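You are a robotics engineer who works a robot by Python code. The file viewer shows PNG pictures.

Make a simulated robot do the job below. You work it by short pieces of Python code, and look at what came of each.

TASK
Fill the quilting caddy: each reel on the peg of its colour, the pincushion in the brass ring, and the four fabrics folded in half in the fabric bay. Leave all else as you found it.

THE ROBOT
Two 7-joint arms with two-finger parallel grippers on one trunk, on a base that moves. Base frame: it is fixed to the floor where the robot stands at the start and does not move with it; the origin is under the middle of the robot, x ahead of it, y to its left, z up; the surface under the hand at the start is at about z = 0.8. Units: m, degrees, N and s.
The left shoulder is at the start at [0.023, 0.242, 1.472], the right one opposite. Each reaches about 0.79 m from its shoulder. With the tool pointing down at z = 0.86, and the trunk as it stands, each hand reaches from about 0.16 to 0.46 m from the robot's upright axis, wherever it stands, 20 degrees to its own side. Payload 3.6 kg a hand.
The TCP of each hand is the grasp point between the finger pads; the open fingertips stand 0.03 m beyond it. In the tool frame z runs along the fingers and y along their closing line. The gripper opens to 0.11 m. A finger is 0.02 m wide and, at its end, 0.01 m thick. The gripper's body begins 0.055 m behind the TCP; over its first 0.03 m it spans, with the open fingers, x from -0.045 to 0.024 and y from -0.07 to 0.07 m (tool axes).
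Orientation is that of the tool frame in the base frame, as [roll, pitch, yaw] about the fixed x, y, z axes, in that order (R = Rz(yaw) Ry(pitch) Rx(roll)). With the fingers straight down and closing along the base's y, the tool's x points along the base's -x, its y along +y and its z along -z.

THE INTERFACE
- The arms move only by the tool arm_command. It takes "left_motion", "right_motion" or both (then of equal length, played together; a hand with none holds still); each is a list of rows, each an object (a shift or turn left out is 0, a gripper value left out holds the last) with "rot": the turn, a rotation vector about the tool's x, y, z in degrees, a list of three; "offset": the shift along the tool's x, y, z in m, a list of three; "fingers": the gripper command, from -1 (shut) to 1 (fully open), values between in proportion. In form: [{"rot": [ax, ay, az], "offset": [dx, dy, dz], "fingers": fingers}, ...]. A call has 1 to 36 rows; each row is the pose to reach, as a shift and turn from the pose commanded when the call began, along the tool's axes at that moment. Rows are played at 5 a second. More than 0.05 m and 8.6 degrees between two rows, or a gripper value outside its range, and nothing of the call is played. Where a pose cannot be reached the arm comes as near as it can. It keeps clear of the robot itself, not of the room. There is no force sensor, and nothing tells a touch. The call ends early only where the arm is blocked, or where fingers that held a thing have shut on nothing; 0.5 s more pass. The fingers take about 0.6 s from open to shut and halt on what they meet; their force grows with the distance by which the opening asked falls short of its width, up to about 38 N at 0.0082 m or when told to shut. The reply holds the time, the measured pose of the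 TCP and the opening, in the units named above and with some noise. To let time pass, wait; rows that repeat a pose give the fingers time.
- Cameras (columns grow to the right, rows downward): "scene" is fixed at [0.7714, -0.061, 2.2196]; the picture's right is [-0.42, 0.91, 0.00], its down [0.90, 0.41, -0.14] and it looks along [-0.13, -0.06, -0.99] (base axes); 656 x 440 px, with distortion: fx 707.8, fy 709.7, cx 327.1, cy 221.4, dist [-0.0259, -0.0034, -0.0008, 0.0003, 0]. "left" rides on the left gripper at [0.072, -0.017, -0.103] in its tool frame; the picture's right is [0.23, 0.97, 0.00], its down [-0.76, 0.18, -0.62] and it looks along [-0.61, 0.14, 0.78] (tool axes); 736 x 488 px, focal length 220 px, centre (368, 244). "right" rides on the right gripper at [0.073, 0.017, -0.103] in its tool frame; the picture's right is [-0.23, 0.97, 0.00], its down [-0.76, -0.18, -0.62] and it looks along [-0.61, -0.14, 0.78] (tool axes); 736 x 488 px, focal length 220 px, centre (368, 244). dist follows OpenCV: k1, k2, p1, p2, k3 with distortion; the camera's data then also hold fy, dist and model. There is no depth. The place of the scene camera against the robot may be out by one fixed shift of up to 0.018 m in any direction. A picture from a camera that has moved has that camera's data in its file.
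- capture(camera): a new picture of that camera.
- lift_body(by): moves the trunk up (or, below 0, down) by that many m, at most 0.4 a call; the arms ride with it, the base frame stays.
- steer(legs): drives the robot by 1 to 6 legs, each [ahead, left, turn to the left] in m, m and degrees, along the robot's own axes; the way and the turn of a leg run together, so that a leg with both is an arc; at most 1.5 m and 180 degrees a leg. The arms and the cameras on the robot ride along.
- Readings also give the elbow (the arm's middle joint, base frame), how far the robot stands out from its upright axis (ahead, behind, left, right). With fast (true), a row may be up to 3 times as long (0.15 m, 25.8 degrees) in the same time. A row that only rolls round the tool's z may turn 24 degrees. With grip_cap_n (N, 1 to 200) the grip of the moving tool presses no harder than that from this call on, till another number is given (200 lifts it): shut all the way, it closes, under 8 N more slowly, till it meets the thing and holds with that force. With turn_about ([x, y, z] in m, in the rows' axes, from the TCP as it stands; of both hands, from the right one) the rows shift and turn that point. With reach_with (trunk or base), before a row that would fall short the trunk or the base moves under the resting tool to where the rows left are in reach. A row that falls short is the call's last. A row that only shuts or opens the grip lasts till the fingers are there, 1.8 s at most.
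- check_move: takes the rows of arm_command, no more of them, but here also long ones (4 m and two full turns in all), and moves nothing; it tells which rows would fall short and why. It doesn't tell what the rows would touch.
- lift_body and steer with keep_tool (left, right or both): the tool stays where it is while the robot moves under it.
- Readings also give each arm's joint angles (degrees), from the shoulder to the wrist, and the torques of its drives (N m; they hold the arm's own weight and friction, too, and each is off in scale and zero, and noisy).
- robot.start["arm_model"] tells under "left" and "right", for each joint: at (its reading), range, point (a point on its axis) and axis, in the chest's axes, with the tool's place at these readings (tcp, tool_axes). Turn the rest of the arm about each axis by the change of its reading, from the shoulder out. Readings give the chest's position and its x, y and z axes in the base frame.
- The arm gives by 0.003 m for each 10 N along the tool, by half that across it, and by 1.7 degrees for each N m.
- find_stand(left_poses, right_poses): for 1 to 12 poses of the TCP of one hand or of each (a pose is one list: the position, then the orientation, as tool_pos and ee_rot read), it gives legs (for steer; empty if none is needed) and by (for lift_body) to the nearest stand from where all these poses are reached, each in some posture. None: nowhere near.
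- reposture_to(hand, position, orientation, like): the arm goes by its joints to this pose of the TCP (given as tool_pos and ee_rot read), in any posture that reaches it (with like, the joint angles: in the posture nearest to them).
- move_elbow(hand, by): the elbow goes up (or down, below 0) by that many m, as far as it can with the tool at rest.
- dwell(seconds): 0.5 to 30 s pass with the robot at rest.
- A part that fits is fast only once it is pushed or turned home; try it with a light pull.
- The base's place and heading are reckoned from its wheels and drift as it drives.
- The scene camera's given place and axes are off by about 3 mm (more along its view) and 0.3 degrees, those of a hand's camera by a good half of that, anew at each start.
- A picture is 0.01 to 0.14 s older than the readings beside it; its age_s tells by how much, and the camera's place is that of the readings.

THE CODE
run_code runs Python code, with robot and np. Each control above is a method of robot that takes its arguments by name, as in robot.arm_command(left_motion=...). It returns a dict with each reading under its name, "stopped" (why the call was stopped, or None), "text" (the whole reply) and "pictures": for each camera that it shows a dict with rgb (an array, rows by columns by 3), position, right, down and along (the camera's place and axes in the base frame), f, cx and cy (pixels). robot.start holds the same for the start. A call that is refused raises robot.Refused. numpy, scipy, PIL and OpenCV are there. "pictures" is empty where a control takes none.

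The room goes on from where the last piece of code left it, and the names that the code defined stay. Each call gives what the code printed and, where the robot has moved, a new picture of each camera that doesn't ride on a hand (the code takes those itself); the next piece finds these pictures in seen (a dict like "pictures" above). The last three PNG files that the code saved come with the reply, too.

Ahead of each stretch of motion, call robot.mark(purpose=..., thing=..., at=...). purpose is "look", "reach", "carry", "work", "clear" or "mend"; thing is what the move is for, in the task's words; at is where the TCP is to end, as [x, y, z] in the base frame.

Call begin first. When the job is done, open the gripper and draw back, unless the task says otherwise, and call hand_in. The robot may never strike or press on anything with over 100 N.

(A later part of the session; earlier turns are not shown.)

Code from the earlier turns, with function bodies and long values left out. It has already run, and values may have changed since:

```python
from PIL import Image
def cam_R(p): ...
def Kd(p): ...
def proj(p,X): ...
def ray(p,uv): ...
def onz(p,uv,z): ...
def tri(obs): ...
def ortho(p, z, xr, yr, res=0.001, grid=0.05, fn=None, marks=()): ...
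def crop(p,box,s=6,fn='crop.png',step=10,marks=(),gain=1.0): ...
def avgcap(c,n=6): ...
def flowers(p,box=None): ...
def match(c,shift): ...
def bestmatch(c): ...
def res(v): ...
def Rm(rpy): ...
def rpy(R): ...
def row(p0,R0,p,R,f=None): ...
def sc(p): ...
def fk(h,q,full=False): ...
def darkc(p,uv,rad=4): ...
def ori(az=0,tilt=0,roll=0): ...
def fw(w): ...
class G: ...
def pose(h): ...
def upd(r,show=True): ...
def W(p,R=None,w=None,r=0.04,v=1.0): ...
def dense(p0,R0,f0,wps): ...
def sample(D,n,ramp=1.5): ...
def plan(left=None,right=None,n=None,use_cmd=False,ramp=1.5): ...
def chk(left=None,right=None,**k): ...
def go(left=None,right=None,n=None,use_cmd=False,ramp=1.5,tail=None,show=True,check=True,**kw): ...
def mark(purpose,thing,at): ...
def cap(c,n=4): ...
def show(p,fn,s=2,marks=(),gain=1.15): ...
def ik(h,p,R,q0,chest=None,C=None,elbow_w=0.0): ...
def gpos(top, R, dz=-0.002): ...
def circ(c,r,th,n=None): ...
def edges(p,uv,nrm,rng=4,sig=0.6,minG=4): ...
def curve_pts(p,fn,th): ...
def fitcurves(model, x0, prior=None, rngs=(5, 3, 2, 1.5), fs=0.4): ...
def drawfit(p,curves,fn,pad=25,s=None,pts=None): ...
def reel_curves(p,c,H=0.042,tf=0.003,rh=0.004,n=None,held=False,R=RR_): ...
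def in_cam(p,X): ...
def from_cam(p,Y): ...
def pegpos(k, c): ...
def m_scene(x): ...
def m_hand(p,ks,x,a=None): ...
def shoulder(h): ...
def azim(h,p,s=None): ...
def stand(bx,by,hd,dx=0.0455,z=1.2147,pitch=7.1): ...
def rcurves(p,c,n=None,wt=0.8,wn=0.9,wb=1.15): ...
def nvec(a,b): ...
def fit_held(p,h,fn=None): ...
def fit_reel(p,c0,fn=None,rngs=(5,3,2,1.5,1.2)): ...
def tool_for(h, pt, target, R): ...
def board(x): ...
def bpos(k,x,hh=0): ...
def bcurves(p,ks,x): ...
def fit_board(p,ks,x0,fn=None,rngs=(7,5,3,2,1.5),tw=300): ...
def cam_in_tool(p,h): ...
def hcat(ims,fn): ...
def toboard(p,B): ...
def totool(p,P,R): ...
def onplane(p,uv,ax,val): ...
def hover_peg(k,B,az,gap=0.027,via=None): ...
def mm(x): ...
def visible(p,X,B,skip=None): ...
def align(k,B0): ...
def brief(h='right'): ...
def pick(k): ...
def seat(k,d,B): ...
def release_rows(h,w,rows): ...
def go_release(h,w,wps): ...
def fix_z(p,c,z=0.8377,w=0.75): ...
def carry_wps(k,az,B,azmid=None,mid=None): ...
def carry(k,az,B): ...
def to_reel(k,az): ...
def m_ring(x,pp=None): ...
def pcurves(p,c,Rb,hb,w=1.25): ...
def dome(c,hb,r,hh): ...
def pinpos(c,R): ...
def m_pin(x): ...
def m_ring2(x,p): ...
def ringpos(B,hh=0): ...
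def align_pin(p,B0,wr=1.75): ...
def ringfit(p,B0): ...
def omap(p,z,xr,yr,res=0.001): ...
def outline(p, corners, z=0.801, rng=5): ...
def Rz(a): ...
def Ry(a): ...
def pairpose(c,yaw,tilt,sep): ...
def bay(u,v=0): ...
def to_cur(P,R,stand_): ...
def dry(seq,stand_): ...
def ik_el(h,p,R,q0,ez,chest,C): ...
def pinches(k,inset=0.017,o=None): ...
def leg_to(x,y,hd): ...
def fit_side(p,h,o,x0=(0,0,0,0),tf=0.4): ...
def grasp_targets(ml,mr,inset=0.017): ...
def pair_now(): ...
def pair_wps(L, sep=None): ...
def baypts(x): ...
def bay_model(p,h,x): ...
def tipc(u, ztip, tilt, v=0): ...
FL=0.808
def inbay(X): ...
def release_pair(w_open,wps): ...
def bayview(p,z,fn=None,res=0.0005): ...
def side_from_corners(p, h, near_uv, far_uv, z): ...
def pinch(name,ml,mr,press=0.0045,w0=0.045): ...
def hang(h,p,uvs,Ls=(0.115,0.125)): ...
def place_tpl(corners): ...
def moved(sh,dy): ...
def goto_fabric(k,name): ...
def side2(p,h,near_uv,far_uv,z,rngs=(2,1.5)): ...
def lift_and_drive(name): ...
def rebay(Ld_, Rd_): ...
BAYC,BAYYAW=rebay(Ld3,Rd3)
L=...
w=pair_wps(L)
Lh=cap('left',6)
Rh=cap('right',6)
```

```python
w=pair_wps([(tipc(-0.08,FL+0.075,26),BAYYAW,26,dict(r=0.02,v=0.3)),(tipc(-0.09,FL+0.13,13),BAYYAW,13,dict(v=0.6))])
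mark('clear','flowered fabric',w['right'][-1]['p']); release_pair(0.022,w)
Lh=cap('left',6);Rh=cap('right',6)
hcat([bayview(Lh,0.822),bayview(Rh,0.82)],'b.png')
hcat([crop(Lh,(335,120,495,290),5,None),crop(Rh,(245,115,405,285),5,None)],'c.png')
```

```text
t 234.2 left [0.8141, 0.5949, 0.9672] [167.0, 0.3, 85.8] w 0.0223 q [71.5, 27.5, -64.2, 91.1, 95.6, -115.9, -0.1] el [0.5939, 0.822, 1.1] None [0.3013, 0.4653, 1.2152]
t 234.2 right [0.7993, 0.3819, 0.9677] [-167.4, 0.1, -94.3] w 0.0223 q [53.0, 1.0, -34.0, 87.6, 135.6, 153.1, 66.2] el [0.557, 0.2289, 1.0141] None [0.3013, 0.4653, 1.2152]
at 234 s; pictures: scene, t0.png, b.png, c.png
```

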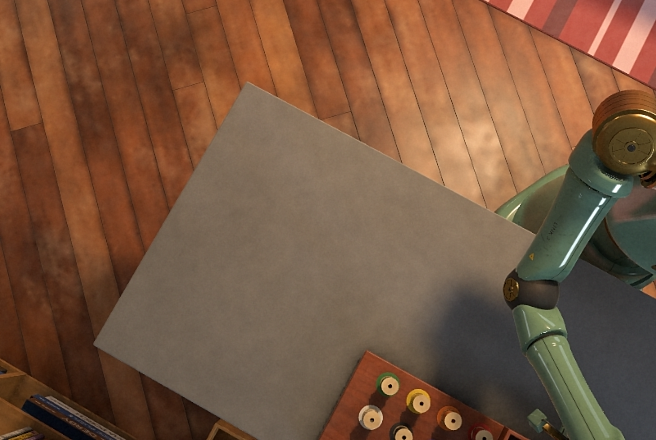

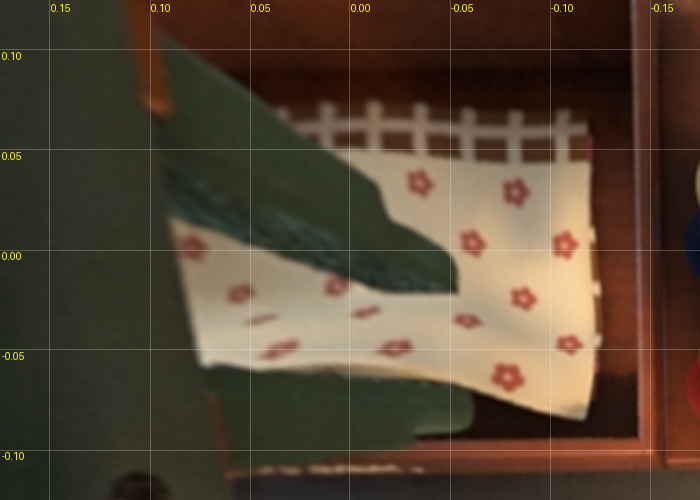

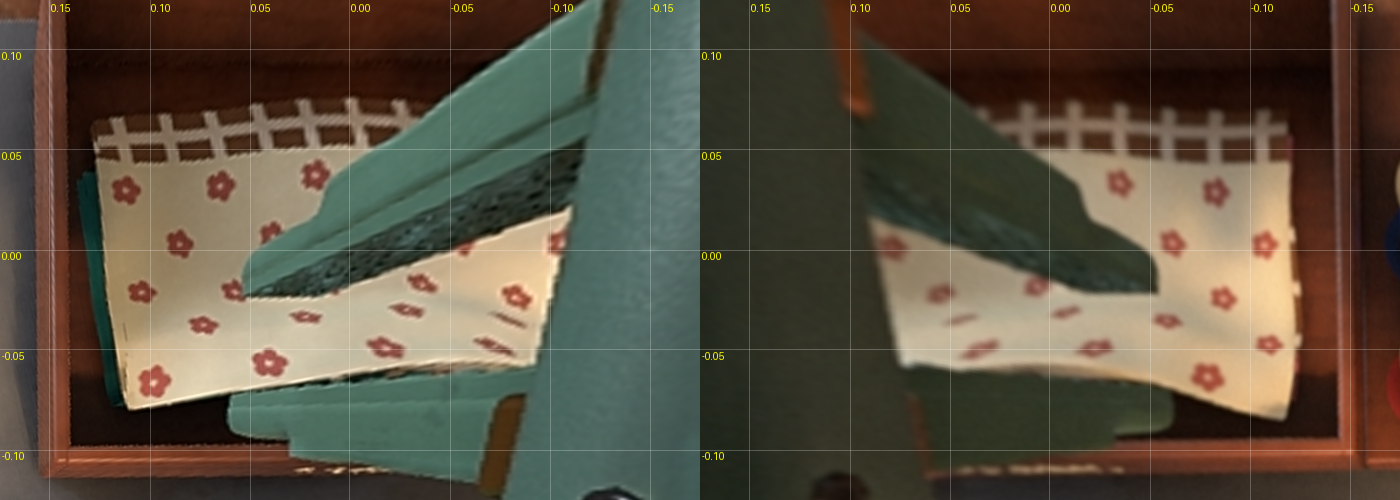

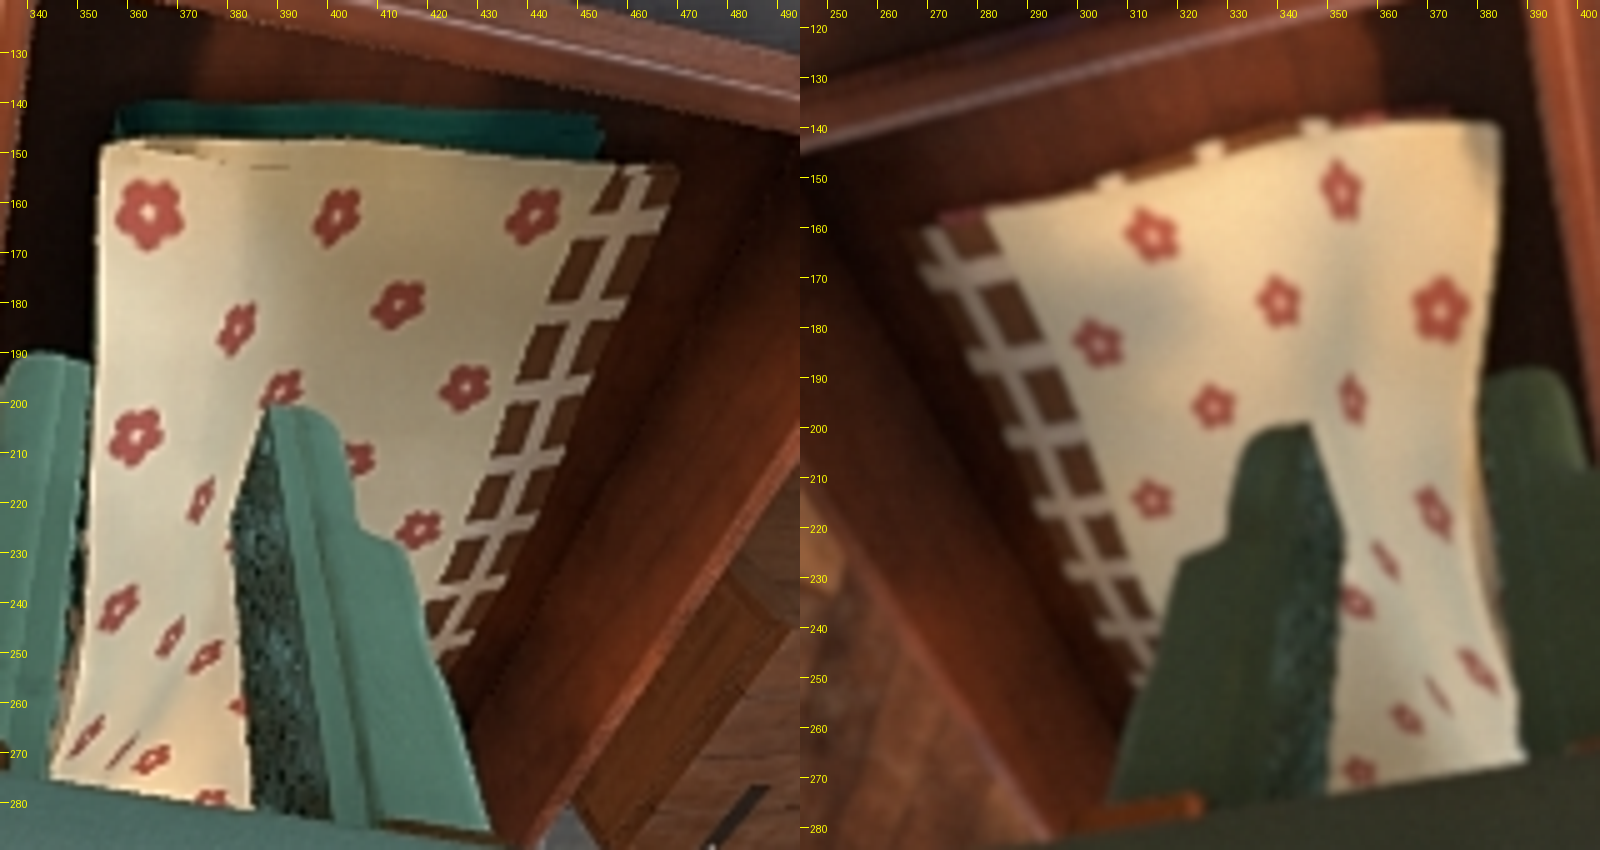

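```python
hcat([crop(Lh,(335,195,425,290),9,None),crop(Rh,(320,190,410,285),9,None)],'c.png')
show(Lh,'l.png'); show(Rh,'r.png')
```

```text
at 234 s; pictures: c.png, l.png, r.png
```

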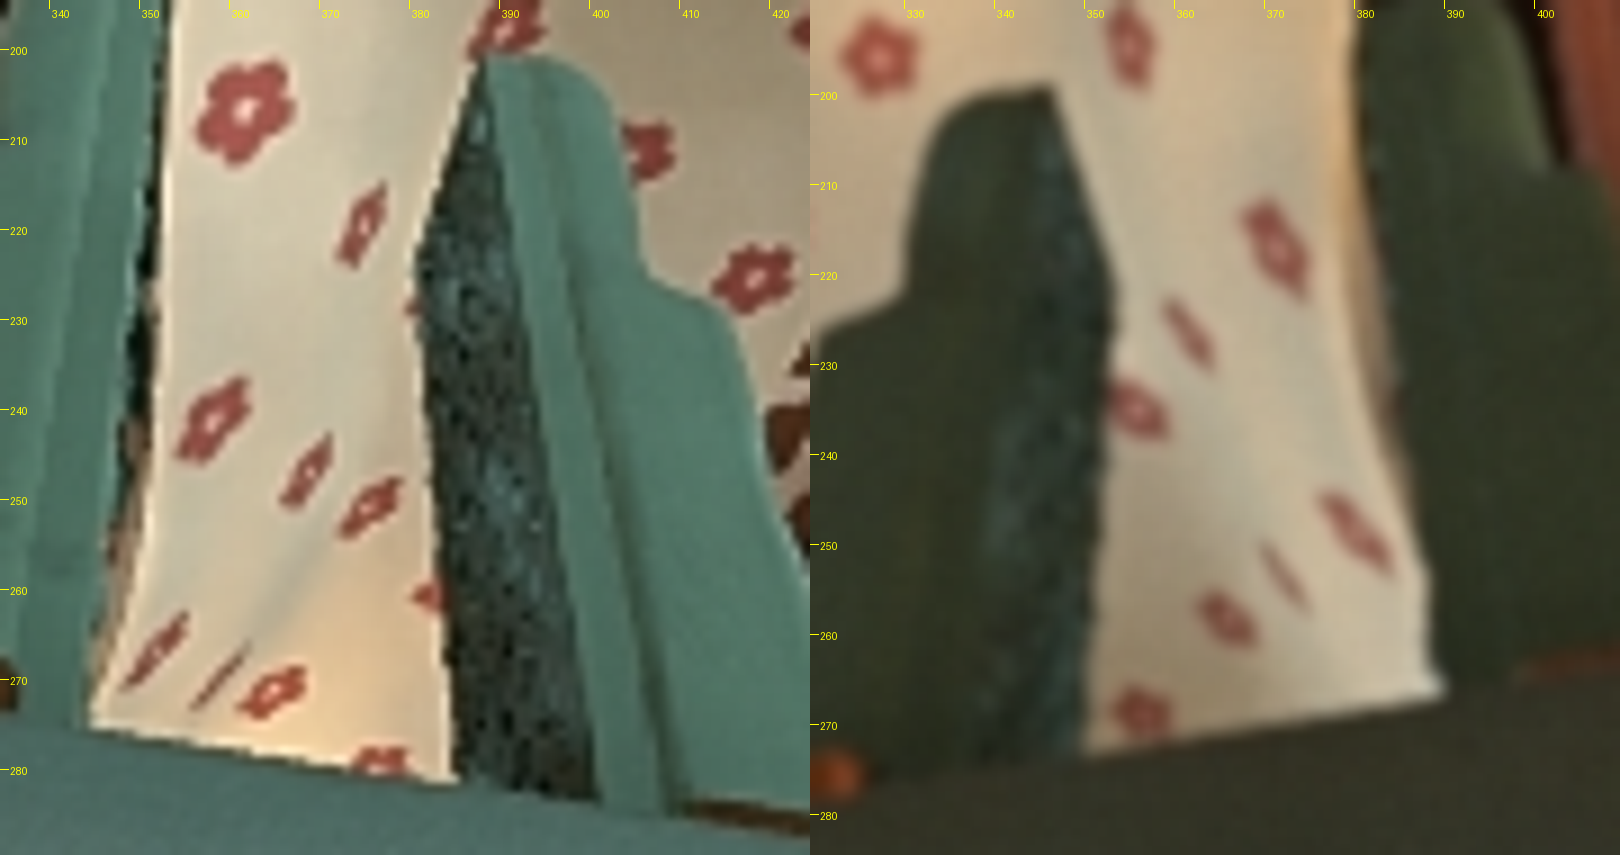

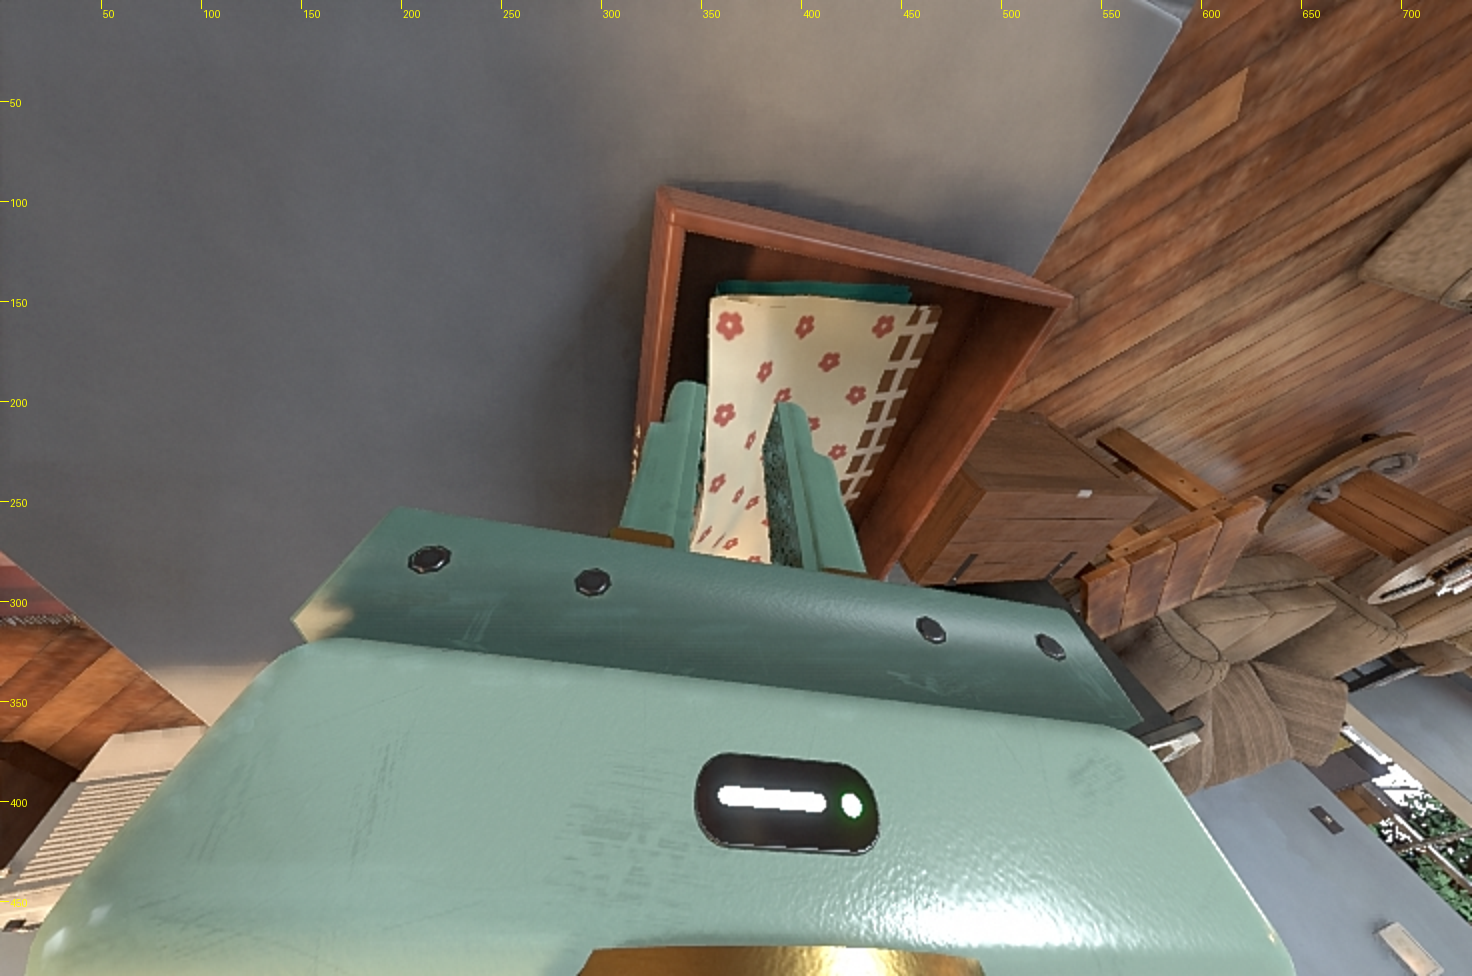

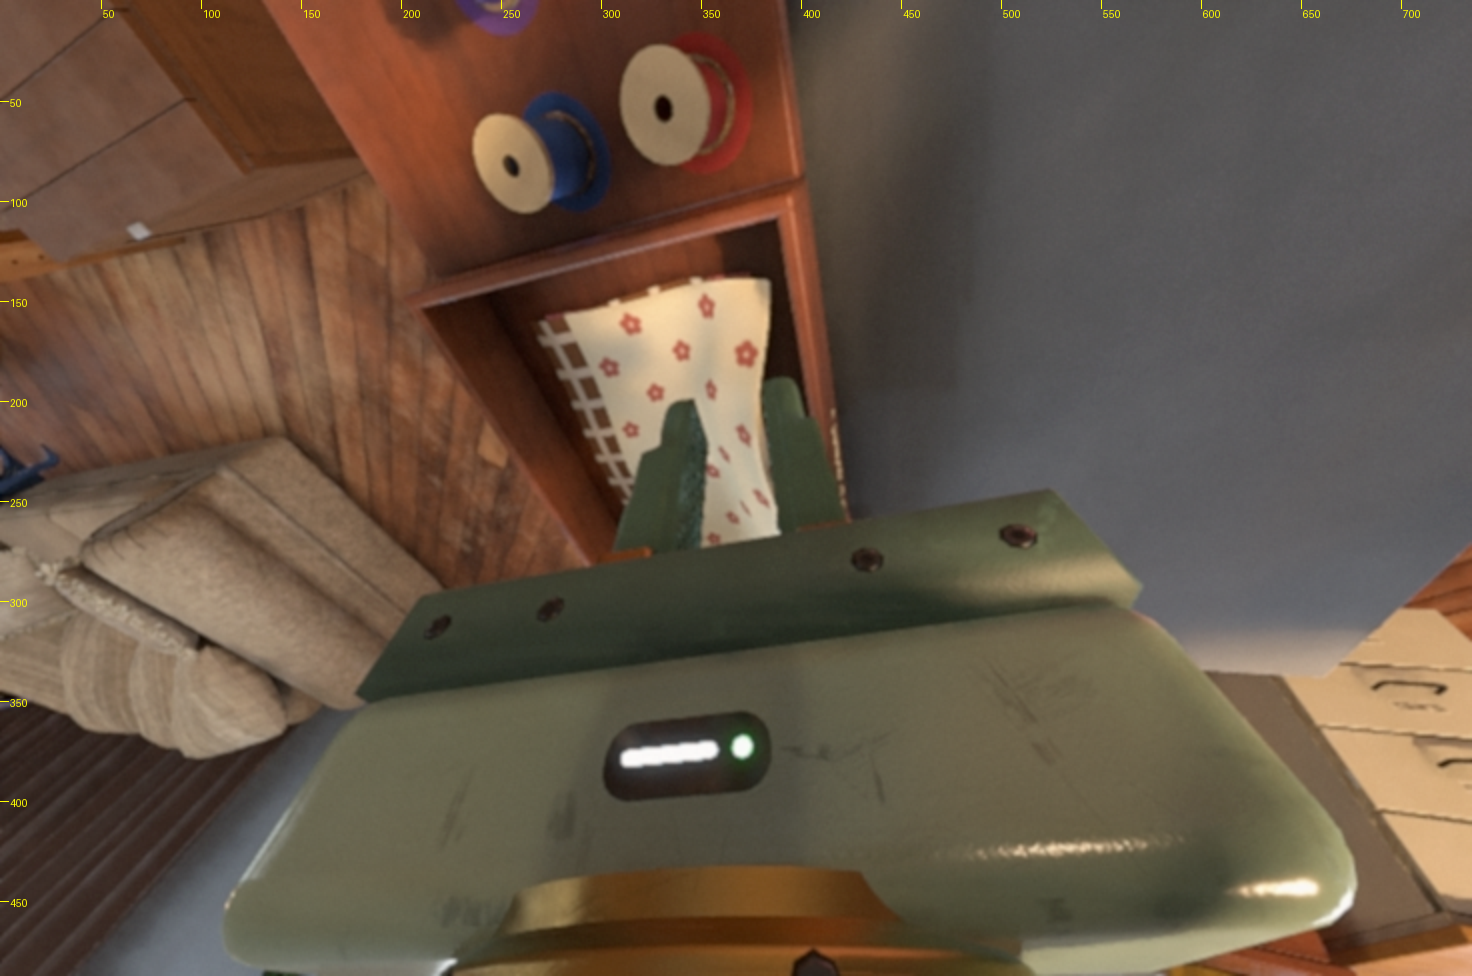

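```python
pairs=[((358.2,241.2),(380.2,248.7)),((351.8,266.8),(371.3,217)),((368.7,247),(361.7,226.7)),((374.7,219.5),(372.2,253.5)),((375.7,251),(356,235)),((359,269.7),(355,194.5)),((364.7,271.3),(340,174.5))]
for a,b in pairs:
    X,e=tri([(Lh,a),(Rh,b)]); print(a,b,inbay(X),round(X[2]-FL,4),e)
```

```text
(358.2, 241.2) (380.2, 248.7) [[-0.0604  0.0072]] 0.0439 [array([-0.3, -0.1]), array([-0.3,  0.1])]
(351.8, 266.8) (371.3, 217) [[-0.0592 -0.0421]] 0.0423 [array([-0.3, -0.1]), array([-0.3,  0.1])]
(368.7, 247) (361.7, 226.7) [[-0.0362 -0.0175]] 0.026 [array([-0.5, -0.1]), array([-0.5,  0.2])]
(374.7, 219.5) (372.2, 253.5) [[-0.04    0.0312]] 0.0268 [array([-0.6, -0.2]), array([-0.5,  0.2])]
(375.7, 251) (356, 235) [[-0.03   -0.0135]] 0.0387 [array([-0.7, -0.2]), array([-0.7,  0.3])]
(359, 269.7) (355, 194.5) [[-0.0405 -0.0655]] 0.0261 [array([-0.3, -0.1]), array([-0.4,  0.1])]
(364.7, 271.3) (340, 174.5) [[-0.0226 -0.0866]] 0.0103 [array([-0.2, -0.1]), array([-0.3,  0.1])]
at 234 s; pictures: none, as the robot has not moved
```

```python
w=pair_wps([(np.array([0.70,0.49,0.985]),BAYYAW,22,dict(v=0.6,w=0.11,sep=0.27))])
out,ends=plan(**w); print(len(out['left_motion'])); print(robot.check_move(**out)['text'])
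for h in w: print(h,w[h][-1]['p'])
```

```text
6
every row is in reach
left [0.70981573 0.62464268 0.985     ]
right [0.69018427 0.35535732 0.985     ]
at 234 s; pictures: scene
```

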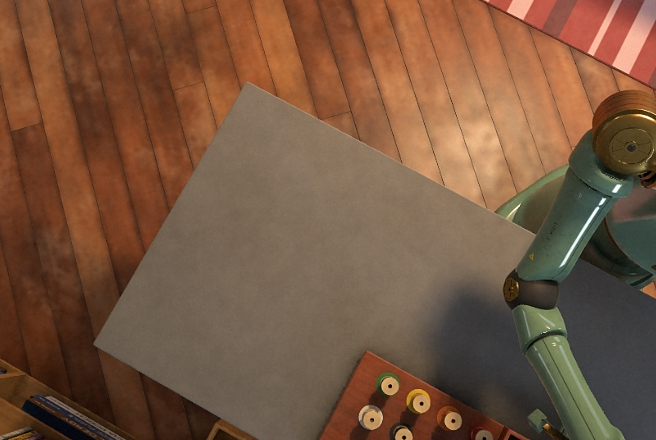

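```python
mark('clear','flowered fabric',w['right'][-1]['p']); go(**w,show=False)
brief('left');brief('right')
Lh2=cap('left',8);Rh2=cap('right',8)
show(Lh2,'l.png'); show(Rh2,'r.png')
```

```text
t 235.9 left [0.7099, 0.6242, 0.9849] [158.0, 0.0, 85.9] w 0.1102 q [67.7, 43.7, -67.1, 125.7, 92.5, -118.3, 19.3] el [0.548, 0.898, 1.1038] None [0.3012, 0.4651, 1.2154]
t 235.9 right [0.6903, 0.3549, 0.9846] [-157.9, -0.1, -94.0] w 0.1102 q [51.2, 21.2, -51.2, 123.4, 139.5, 163.9, 82.9] el [0.5351, 0.1269, 1.011] None [0.3012, 0.4651, 1.2154]
at 236 s; pictures: scene, l.png, r.png
```

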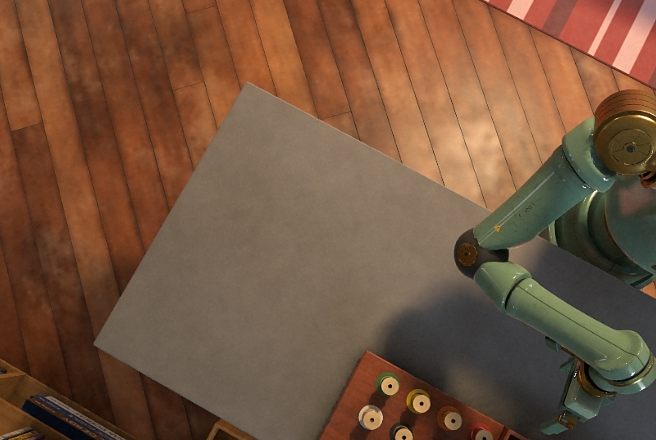

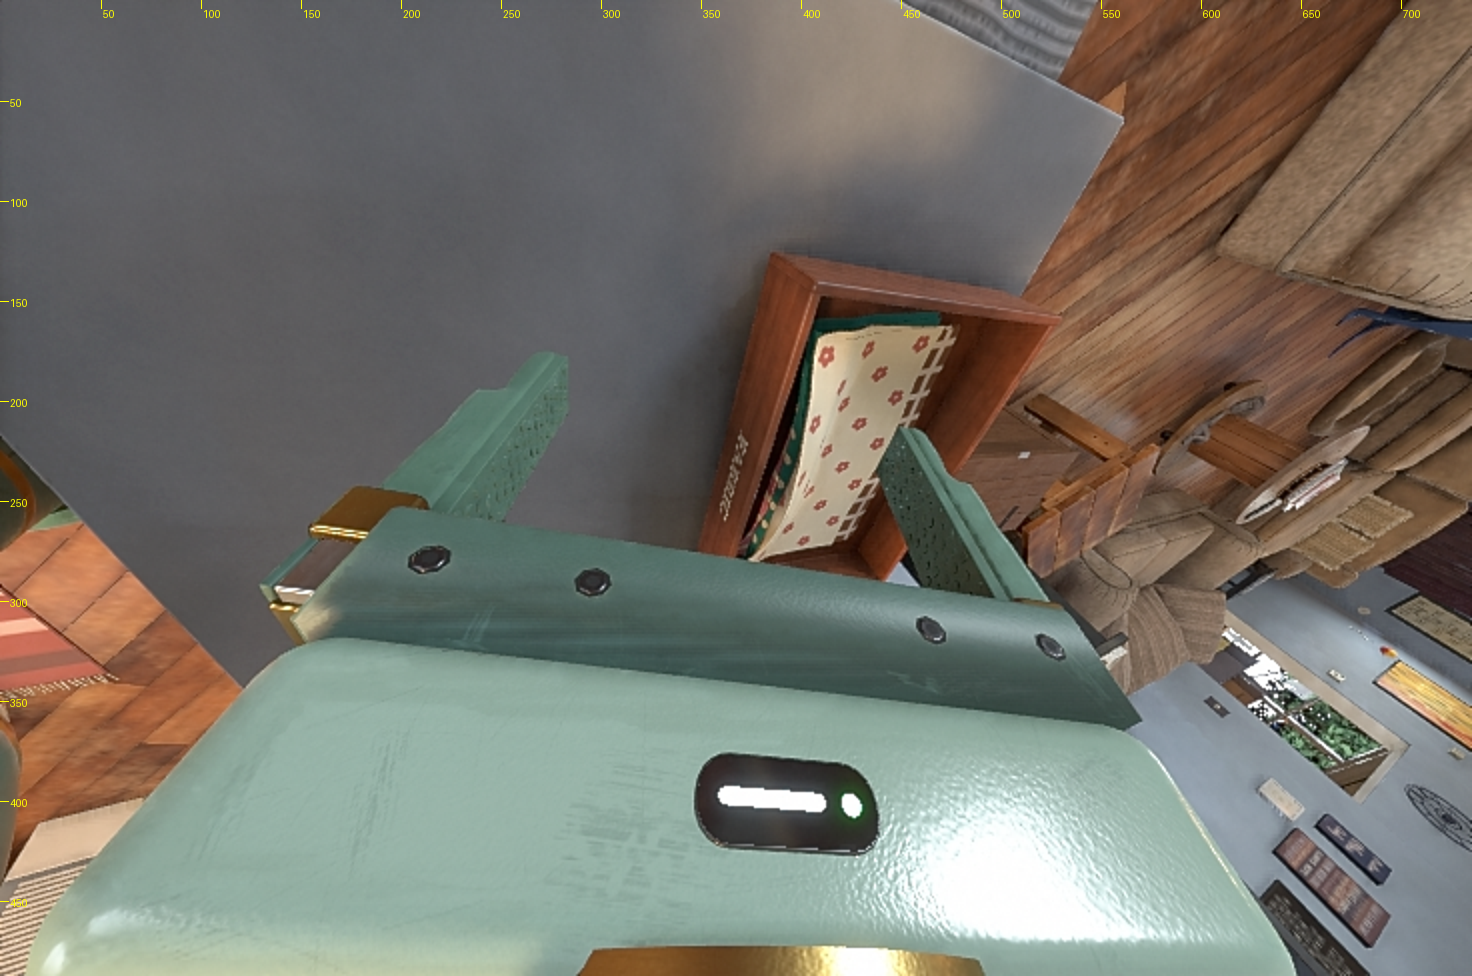

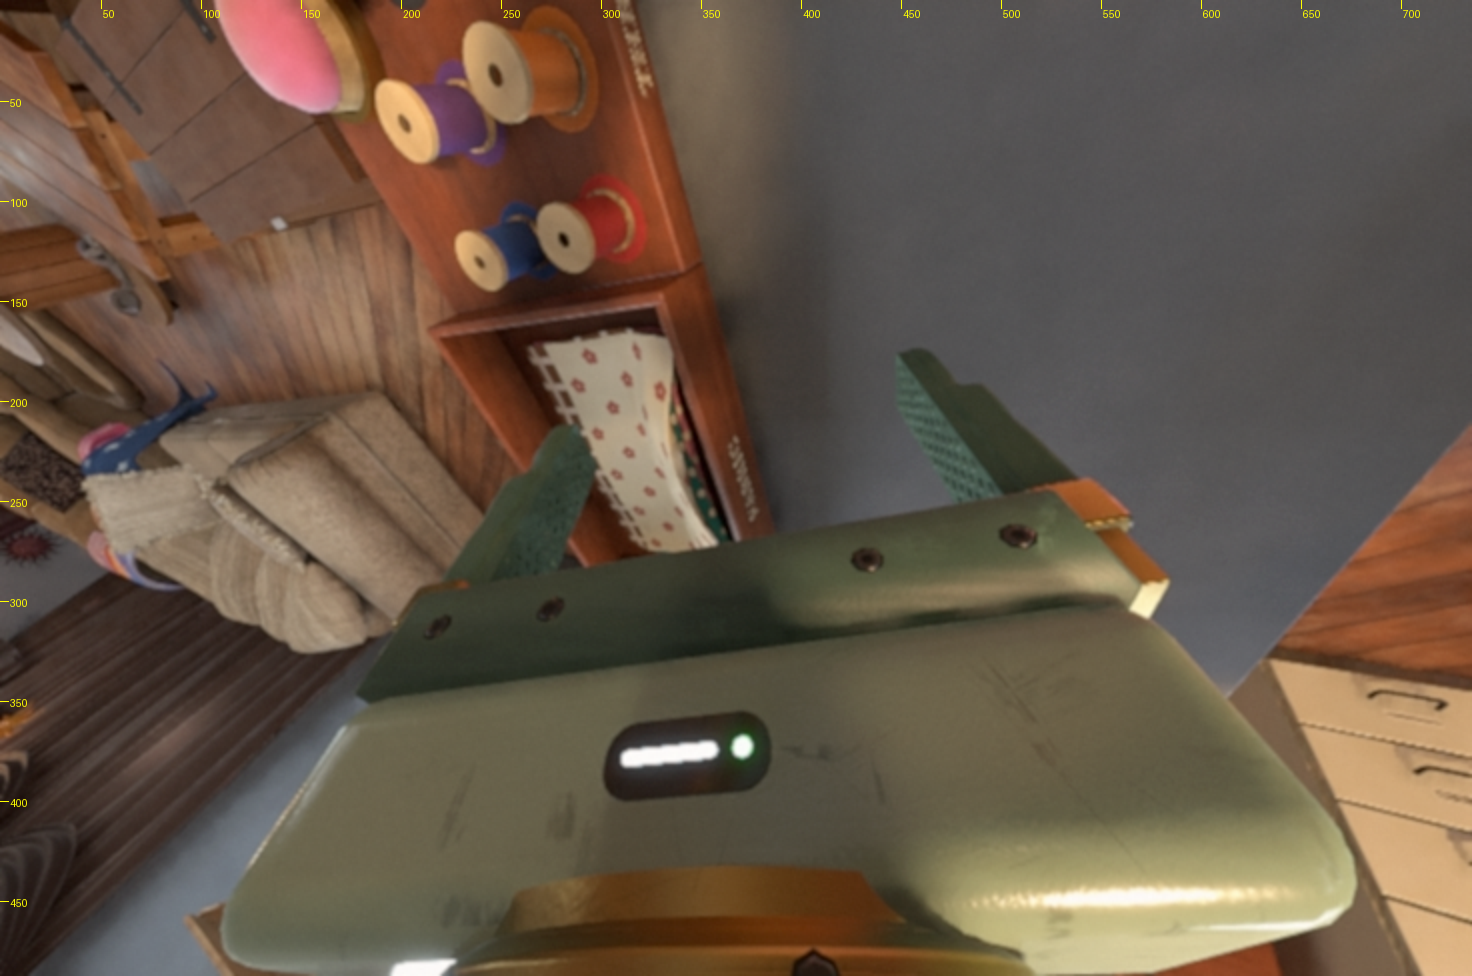

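```python
Lh2=cap('left',16);Rh2=cap('right',16)
hcat([crop(Lh2,(360,140,490,290),6,None,gain=1.3),crop(Rh2,(250,140,380,290),6,None,gain=1.3)],'c.png')
```

```text
at 236 s; pictures: c.png
```

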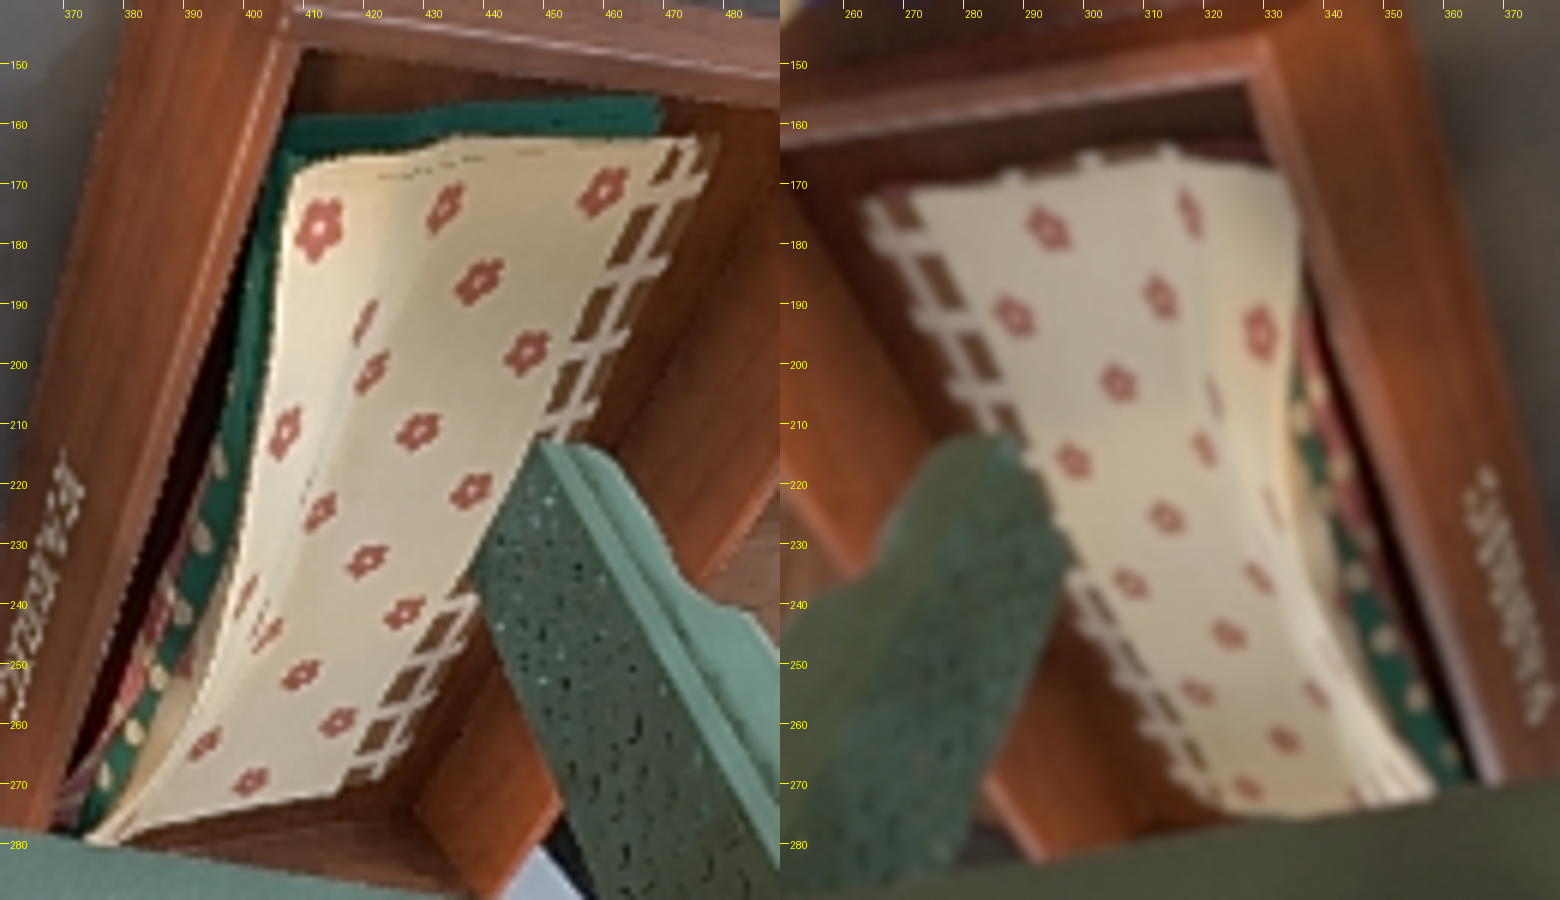

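```python
obs={'A1':[(Lh,(364,162)),(Lh2,(412.4,177.5))],'A2':[(Lh,(361.5,207)),(Lh2,(407,211.5))],'A3':[(Lh,(358.2,241.2)),(Lh2,(400.3,239))],
'A5':[(Rh,(372.5,176.5)),(Rh2,(329.5,195))],'A4':[(Rh,(371.3,217)),(Rh2,(331.3,224.5))],
'cornerL':[(Lh,(353,148.5)),(Lh2,(408.7,168.5))],'cornerR':[(Rh,(384,140)),(Rh2,(334,169))],
'C1':[(Lh,(402,162.5)),(Lh2,(433.5,174))],'C2':[(Lh,(390.5,198)),(Lh2,(421.3,201.3))],'B1':[(Lh,(382,185)),(Lh2,(420.2,193))],
'E1':[(Lh,(441,162.5)),(Lh2,(460,171.3))],'farL':[(Lh,(457.5,152)),(Lh2,(472,162.5))],'farR':[(Rh,(281,157)),(Rh2,(270.5,171))]}
for k,o in obs.items():
    X,e=tri(o); print(k,inbay(X),round(X[2]-FL,4),e)
# crest curve: intersect silhouette curves of two views
def curve(p,pts,zs):
    return {z:np.array([inbay(onz(p,q,z))[0] for q in pts]) for z in zs}
e1=[(353,148.5),(353.3,170),(353.5,195),(352.5,220),(351.3,245),(350,258),(344.5,274)]
e2=[(408.7,168.5),(406.3,180),(405,195),(402.5,212),(399.5,230),(394.5,248),(389,261),(382,272),(374,279)]
zs=np.arange(0.83,0.875,0.001)
c1=curve(Lh,e1,zs);c2=curve(Lh2,e2,zs)
for v in (0.11,0.08,0.05,0.02,0,-0.02,-0.04):
    d=[]
    for z in zs:
        a=c1[z][::-1];b=c2[z][::-1]
        d.append((abs(np.interp(v,a[:,1],a[:,0])-np.interp(v,b[:,1],b[:,0])),z-FL,np.interp(v,a[:,1],a[:,0])))
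    print(v,np.round(min(d),4))
```

```text
A1 [[-0.0716  0.1045]] 0.0316 [array([ 0., -0.]), array([-0.,  0.])]
A2 [[-0.0652  0.0555]] 0.0395 [array([ 0. , -0.2]), array([-0. ,  0.2])]
A3 [[-0.0591  0.0052]] 0.0418 [array([-0. ,  0.1]), array([ 0., -0.])]
A5 [[-0.0674 -0.0852]] 0.0259 [array([-0.1, -0.4]), array([0.1, 0.3])]
A4 [[-0.0567 -0.0378]] 0.0341 [array([-0.2, -0.6]), array([0.1, 0.5])]
cornerL [[-0.0872  0.1181]] 0.0379 [array([ 0.1, -0.3]), array([-0.1,  0.3])]
cornerR [[-0.0863 -0.1201]] 0.0215 [array([-0.4, -1.1]), array([0.3, 0.8])]
C1 [[-0.0196  0.1039]] 0.0109 [array([ 0., -0.]), array([-0.,  0.])]
C2 [[-0.0182  0.0551]] 0.0084 [array([ 0.1, -0.2]), array([-0. ,  0.2])]
B1 [[-0.0419  0.0786]] 0.0246 [array([ 0., -0.]), array([-0.,  0.])]
E1 [[0.0332 0.111 ]] 0.0084 [array([ 0. , -0.1]), array([-0. ,  0.1])]
farL [[0.0499 0.1265]] 0.0077 [array([ 0.1, -0.1]), array([-0. ,  0.1])]
farR [[ 0.0556 -0.1171]] -0.0025 [array([-0.5, -0.7]), array([0.4, 0.5])]
0.11 [ 0.0003  0.037  -0.0854]
0.08 [ 0.0002  0.041  -0.08  ]
0.05 [ 0.0001  0.045  -0.0756]
0.02 [ 0.0003  0.048  -0.0716]
0 [ 0.0002  0.046  -0.0683]
-0.02 [ 0.0002  0.044  -0.0656]
-0.04 [ 0.0001  0.045  -0.0668]
at 236 s; pictures: none, as the robot has not moved
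```

```python
obs={'E5':[(Lh2,(415.7,259.7)),(Rh2,(294.3,177.5))],'E4':[(Lh2,(426.7,241.5)),(Rh2,(288.5,192.3))],'D4':[(Lh2,(409.3,251.7)),(Rh2,(305.7,203.3))],
'D5':[(Lh2,(401,269.7)),(Rh2,(313,189))],'D3':[(Lh2,(420.5,232.7)),(Rh2,(314,225.7))],'C5':[(Lh2,(393.5,263.5)),(Rh2,(320,214))],'farR':[(Lh2,(416,271.7)),(Rh2,(270.5,171))]}
for k,o in obs.items():
    X,e=tri(o); print(k,inbay(X),round(X[2]-FL,4),e)
hcat([bayview(Lh2,0.816),bayview(Rh2,0.816)],'b.png')
S=cap('scene',8)
hcat([crop(S,(300,330,560,440),4,None),crop(Rh2,(100,0,340,160),3,None)],'c.png')
```

```text
E5 [[ 0.0353 -0.0969]] -0.0096 [array([-5.1, -2.1]), array([-6.4,  2.8])]
E4 [[ 0.0714 -0.0645]] -0.0262 [array([-1.7, -0.7]), array([-2. ,  0.8])]
D4 [[ 0.005  -0.0603]] 0.0066 [array([-0.7, -0.3]), array([-0.9,  0.4])]
D5 [[-0.0224 -0.0891]] 0.0202 [array([-5.2, -2. ]), array([-6.7,  2.8])]
D3 [[ 0.0105 -0.0122]] 0.0062 [array([-1. , -0.4]), array([-1.1,  0.5])]
C5 [[-0.0455 -0.0592]] 0.0354 [array([0.3, 0.1]), array([ 0.4, -0.1])]
farR [[ 0.0456 -0.1217]] 0.01 [array([-1.2, -0.6]), array([-1.7,  0.7])]
at 236 s; pictures: t0.png, b.png, c.png
```

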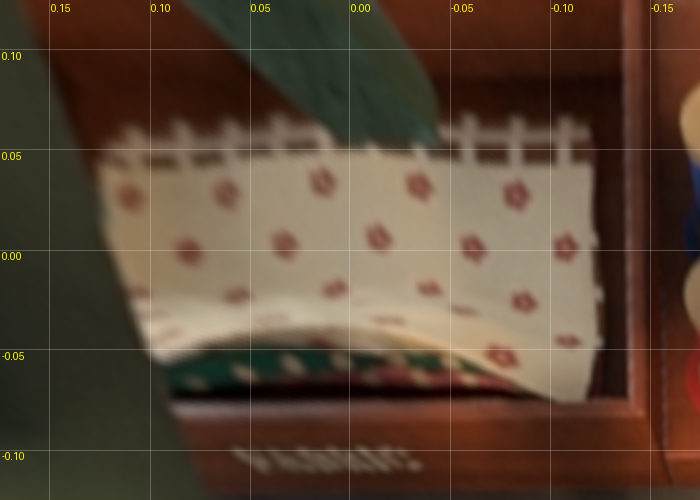

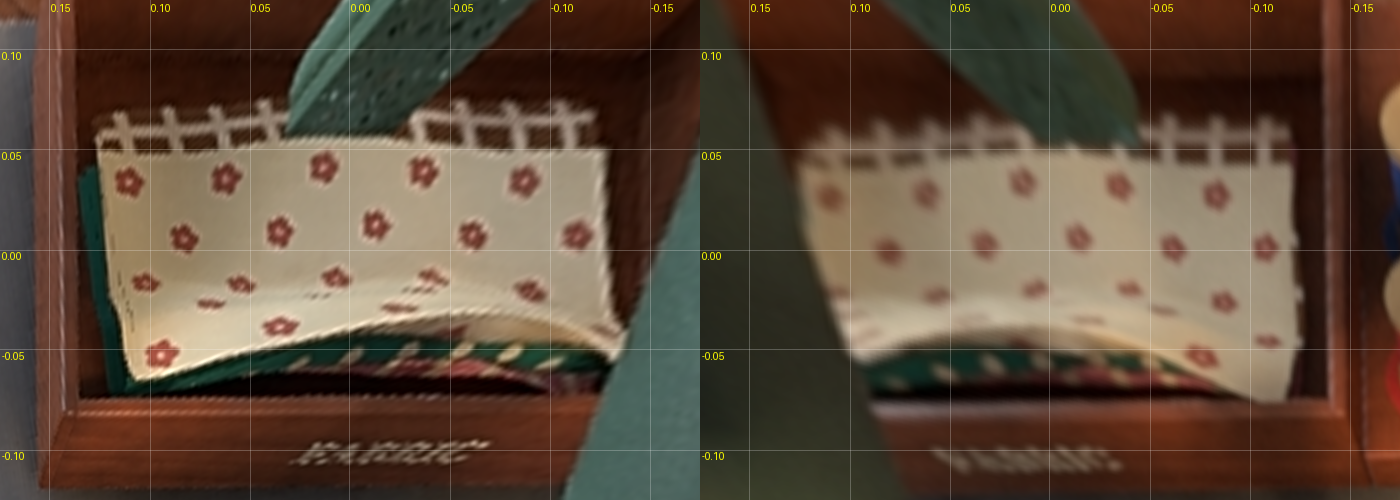

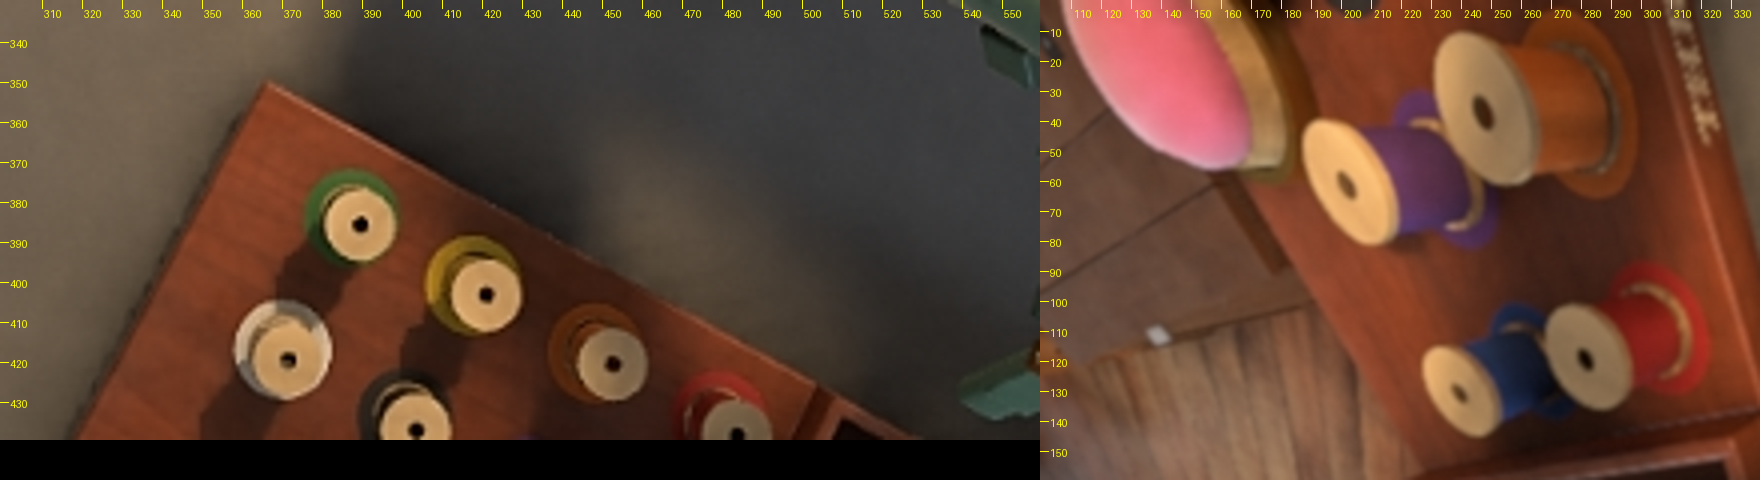

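```python
S0=robot.start['pictures']['scene']
a=np.asarray(S0['rgb']);b=np.clip(np.asarray(S['rgb']),0,255).astype(np.uint8)
Image.fromarray(np.hstack([a.astype(np.uint8),b])).save('cmp.png')
hcat([crop(S0,(300,330,560,440),3,None),crop(S,(300,330,560,440),3,None)],'c.png')
```

```text
at 236 s; pictures: cmp.png, c.png
```

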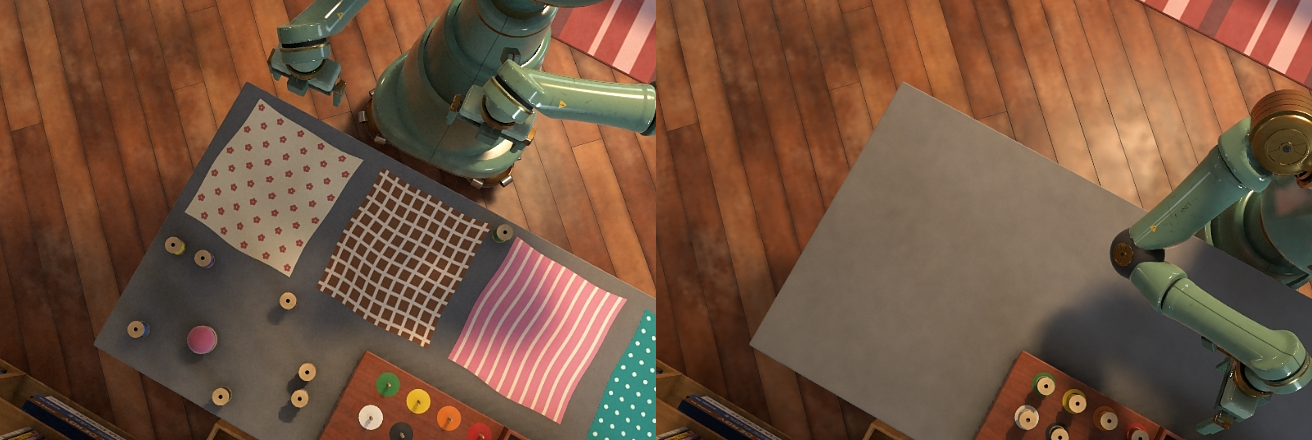

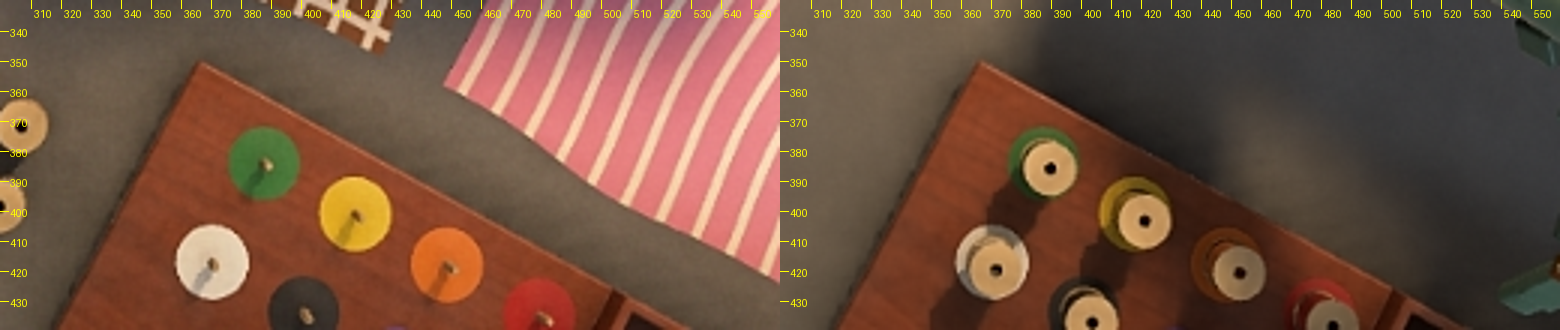

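Request:
hand_in()

```text
Handed in.
```

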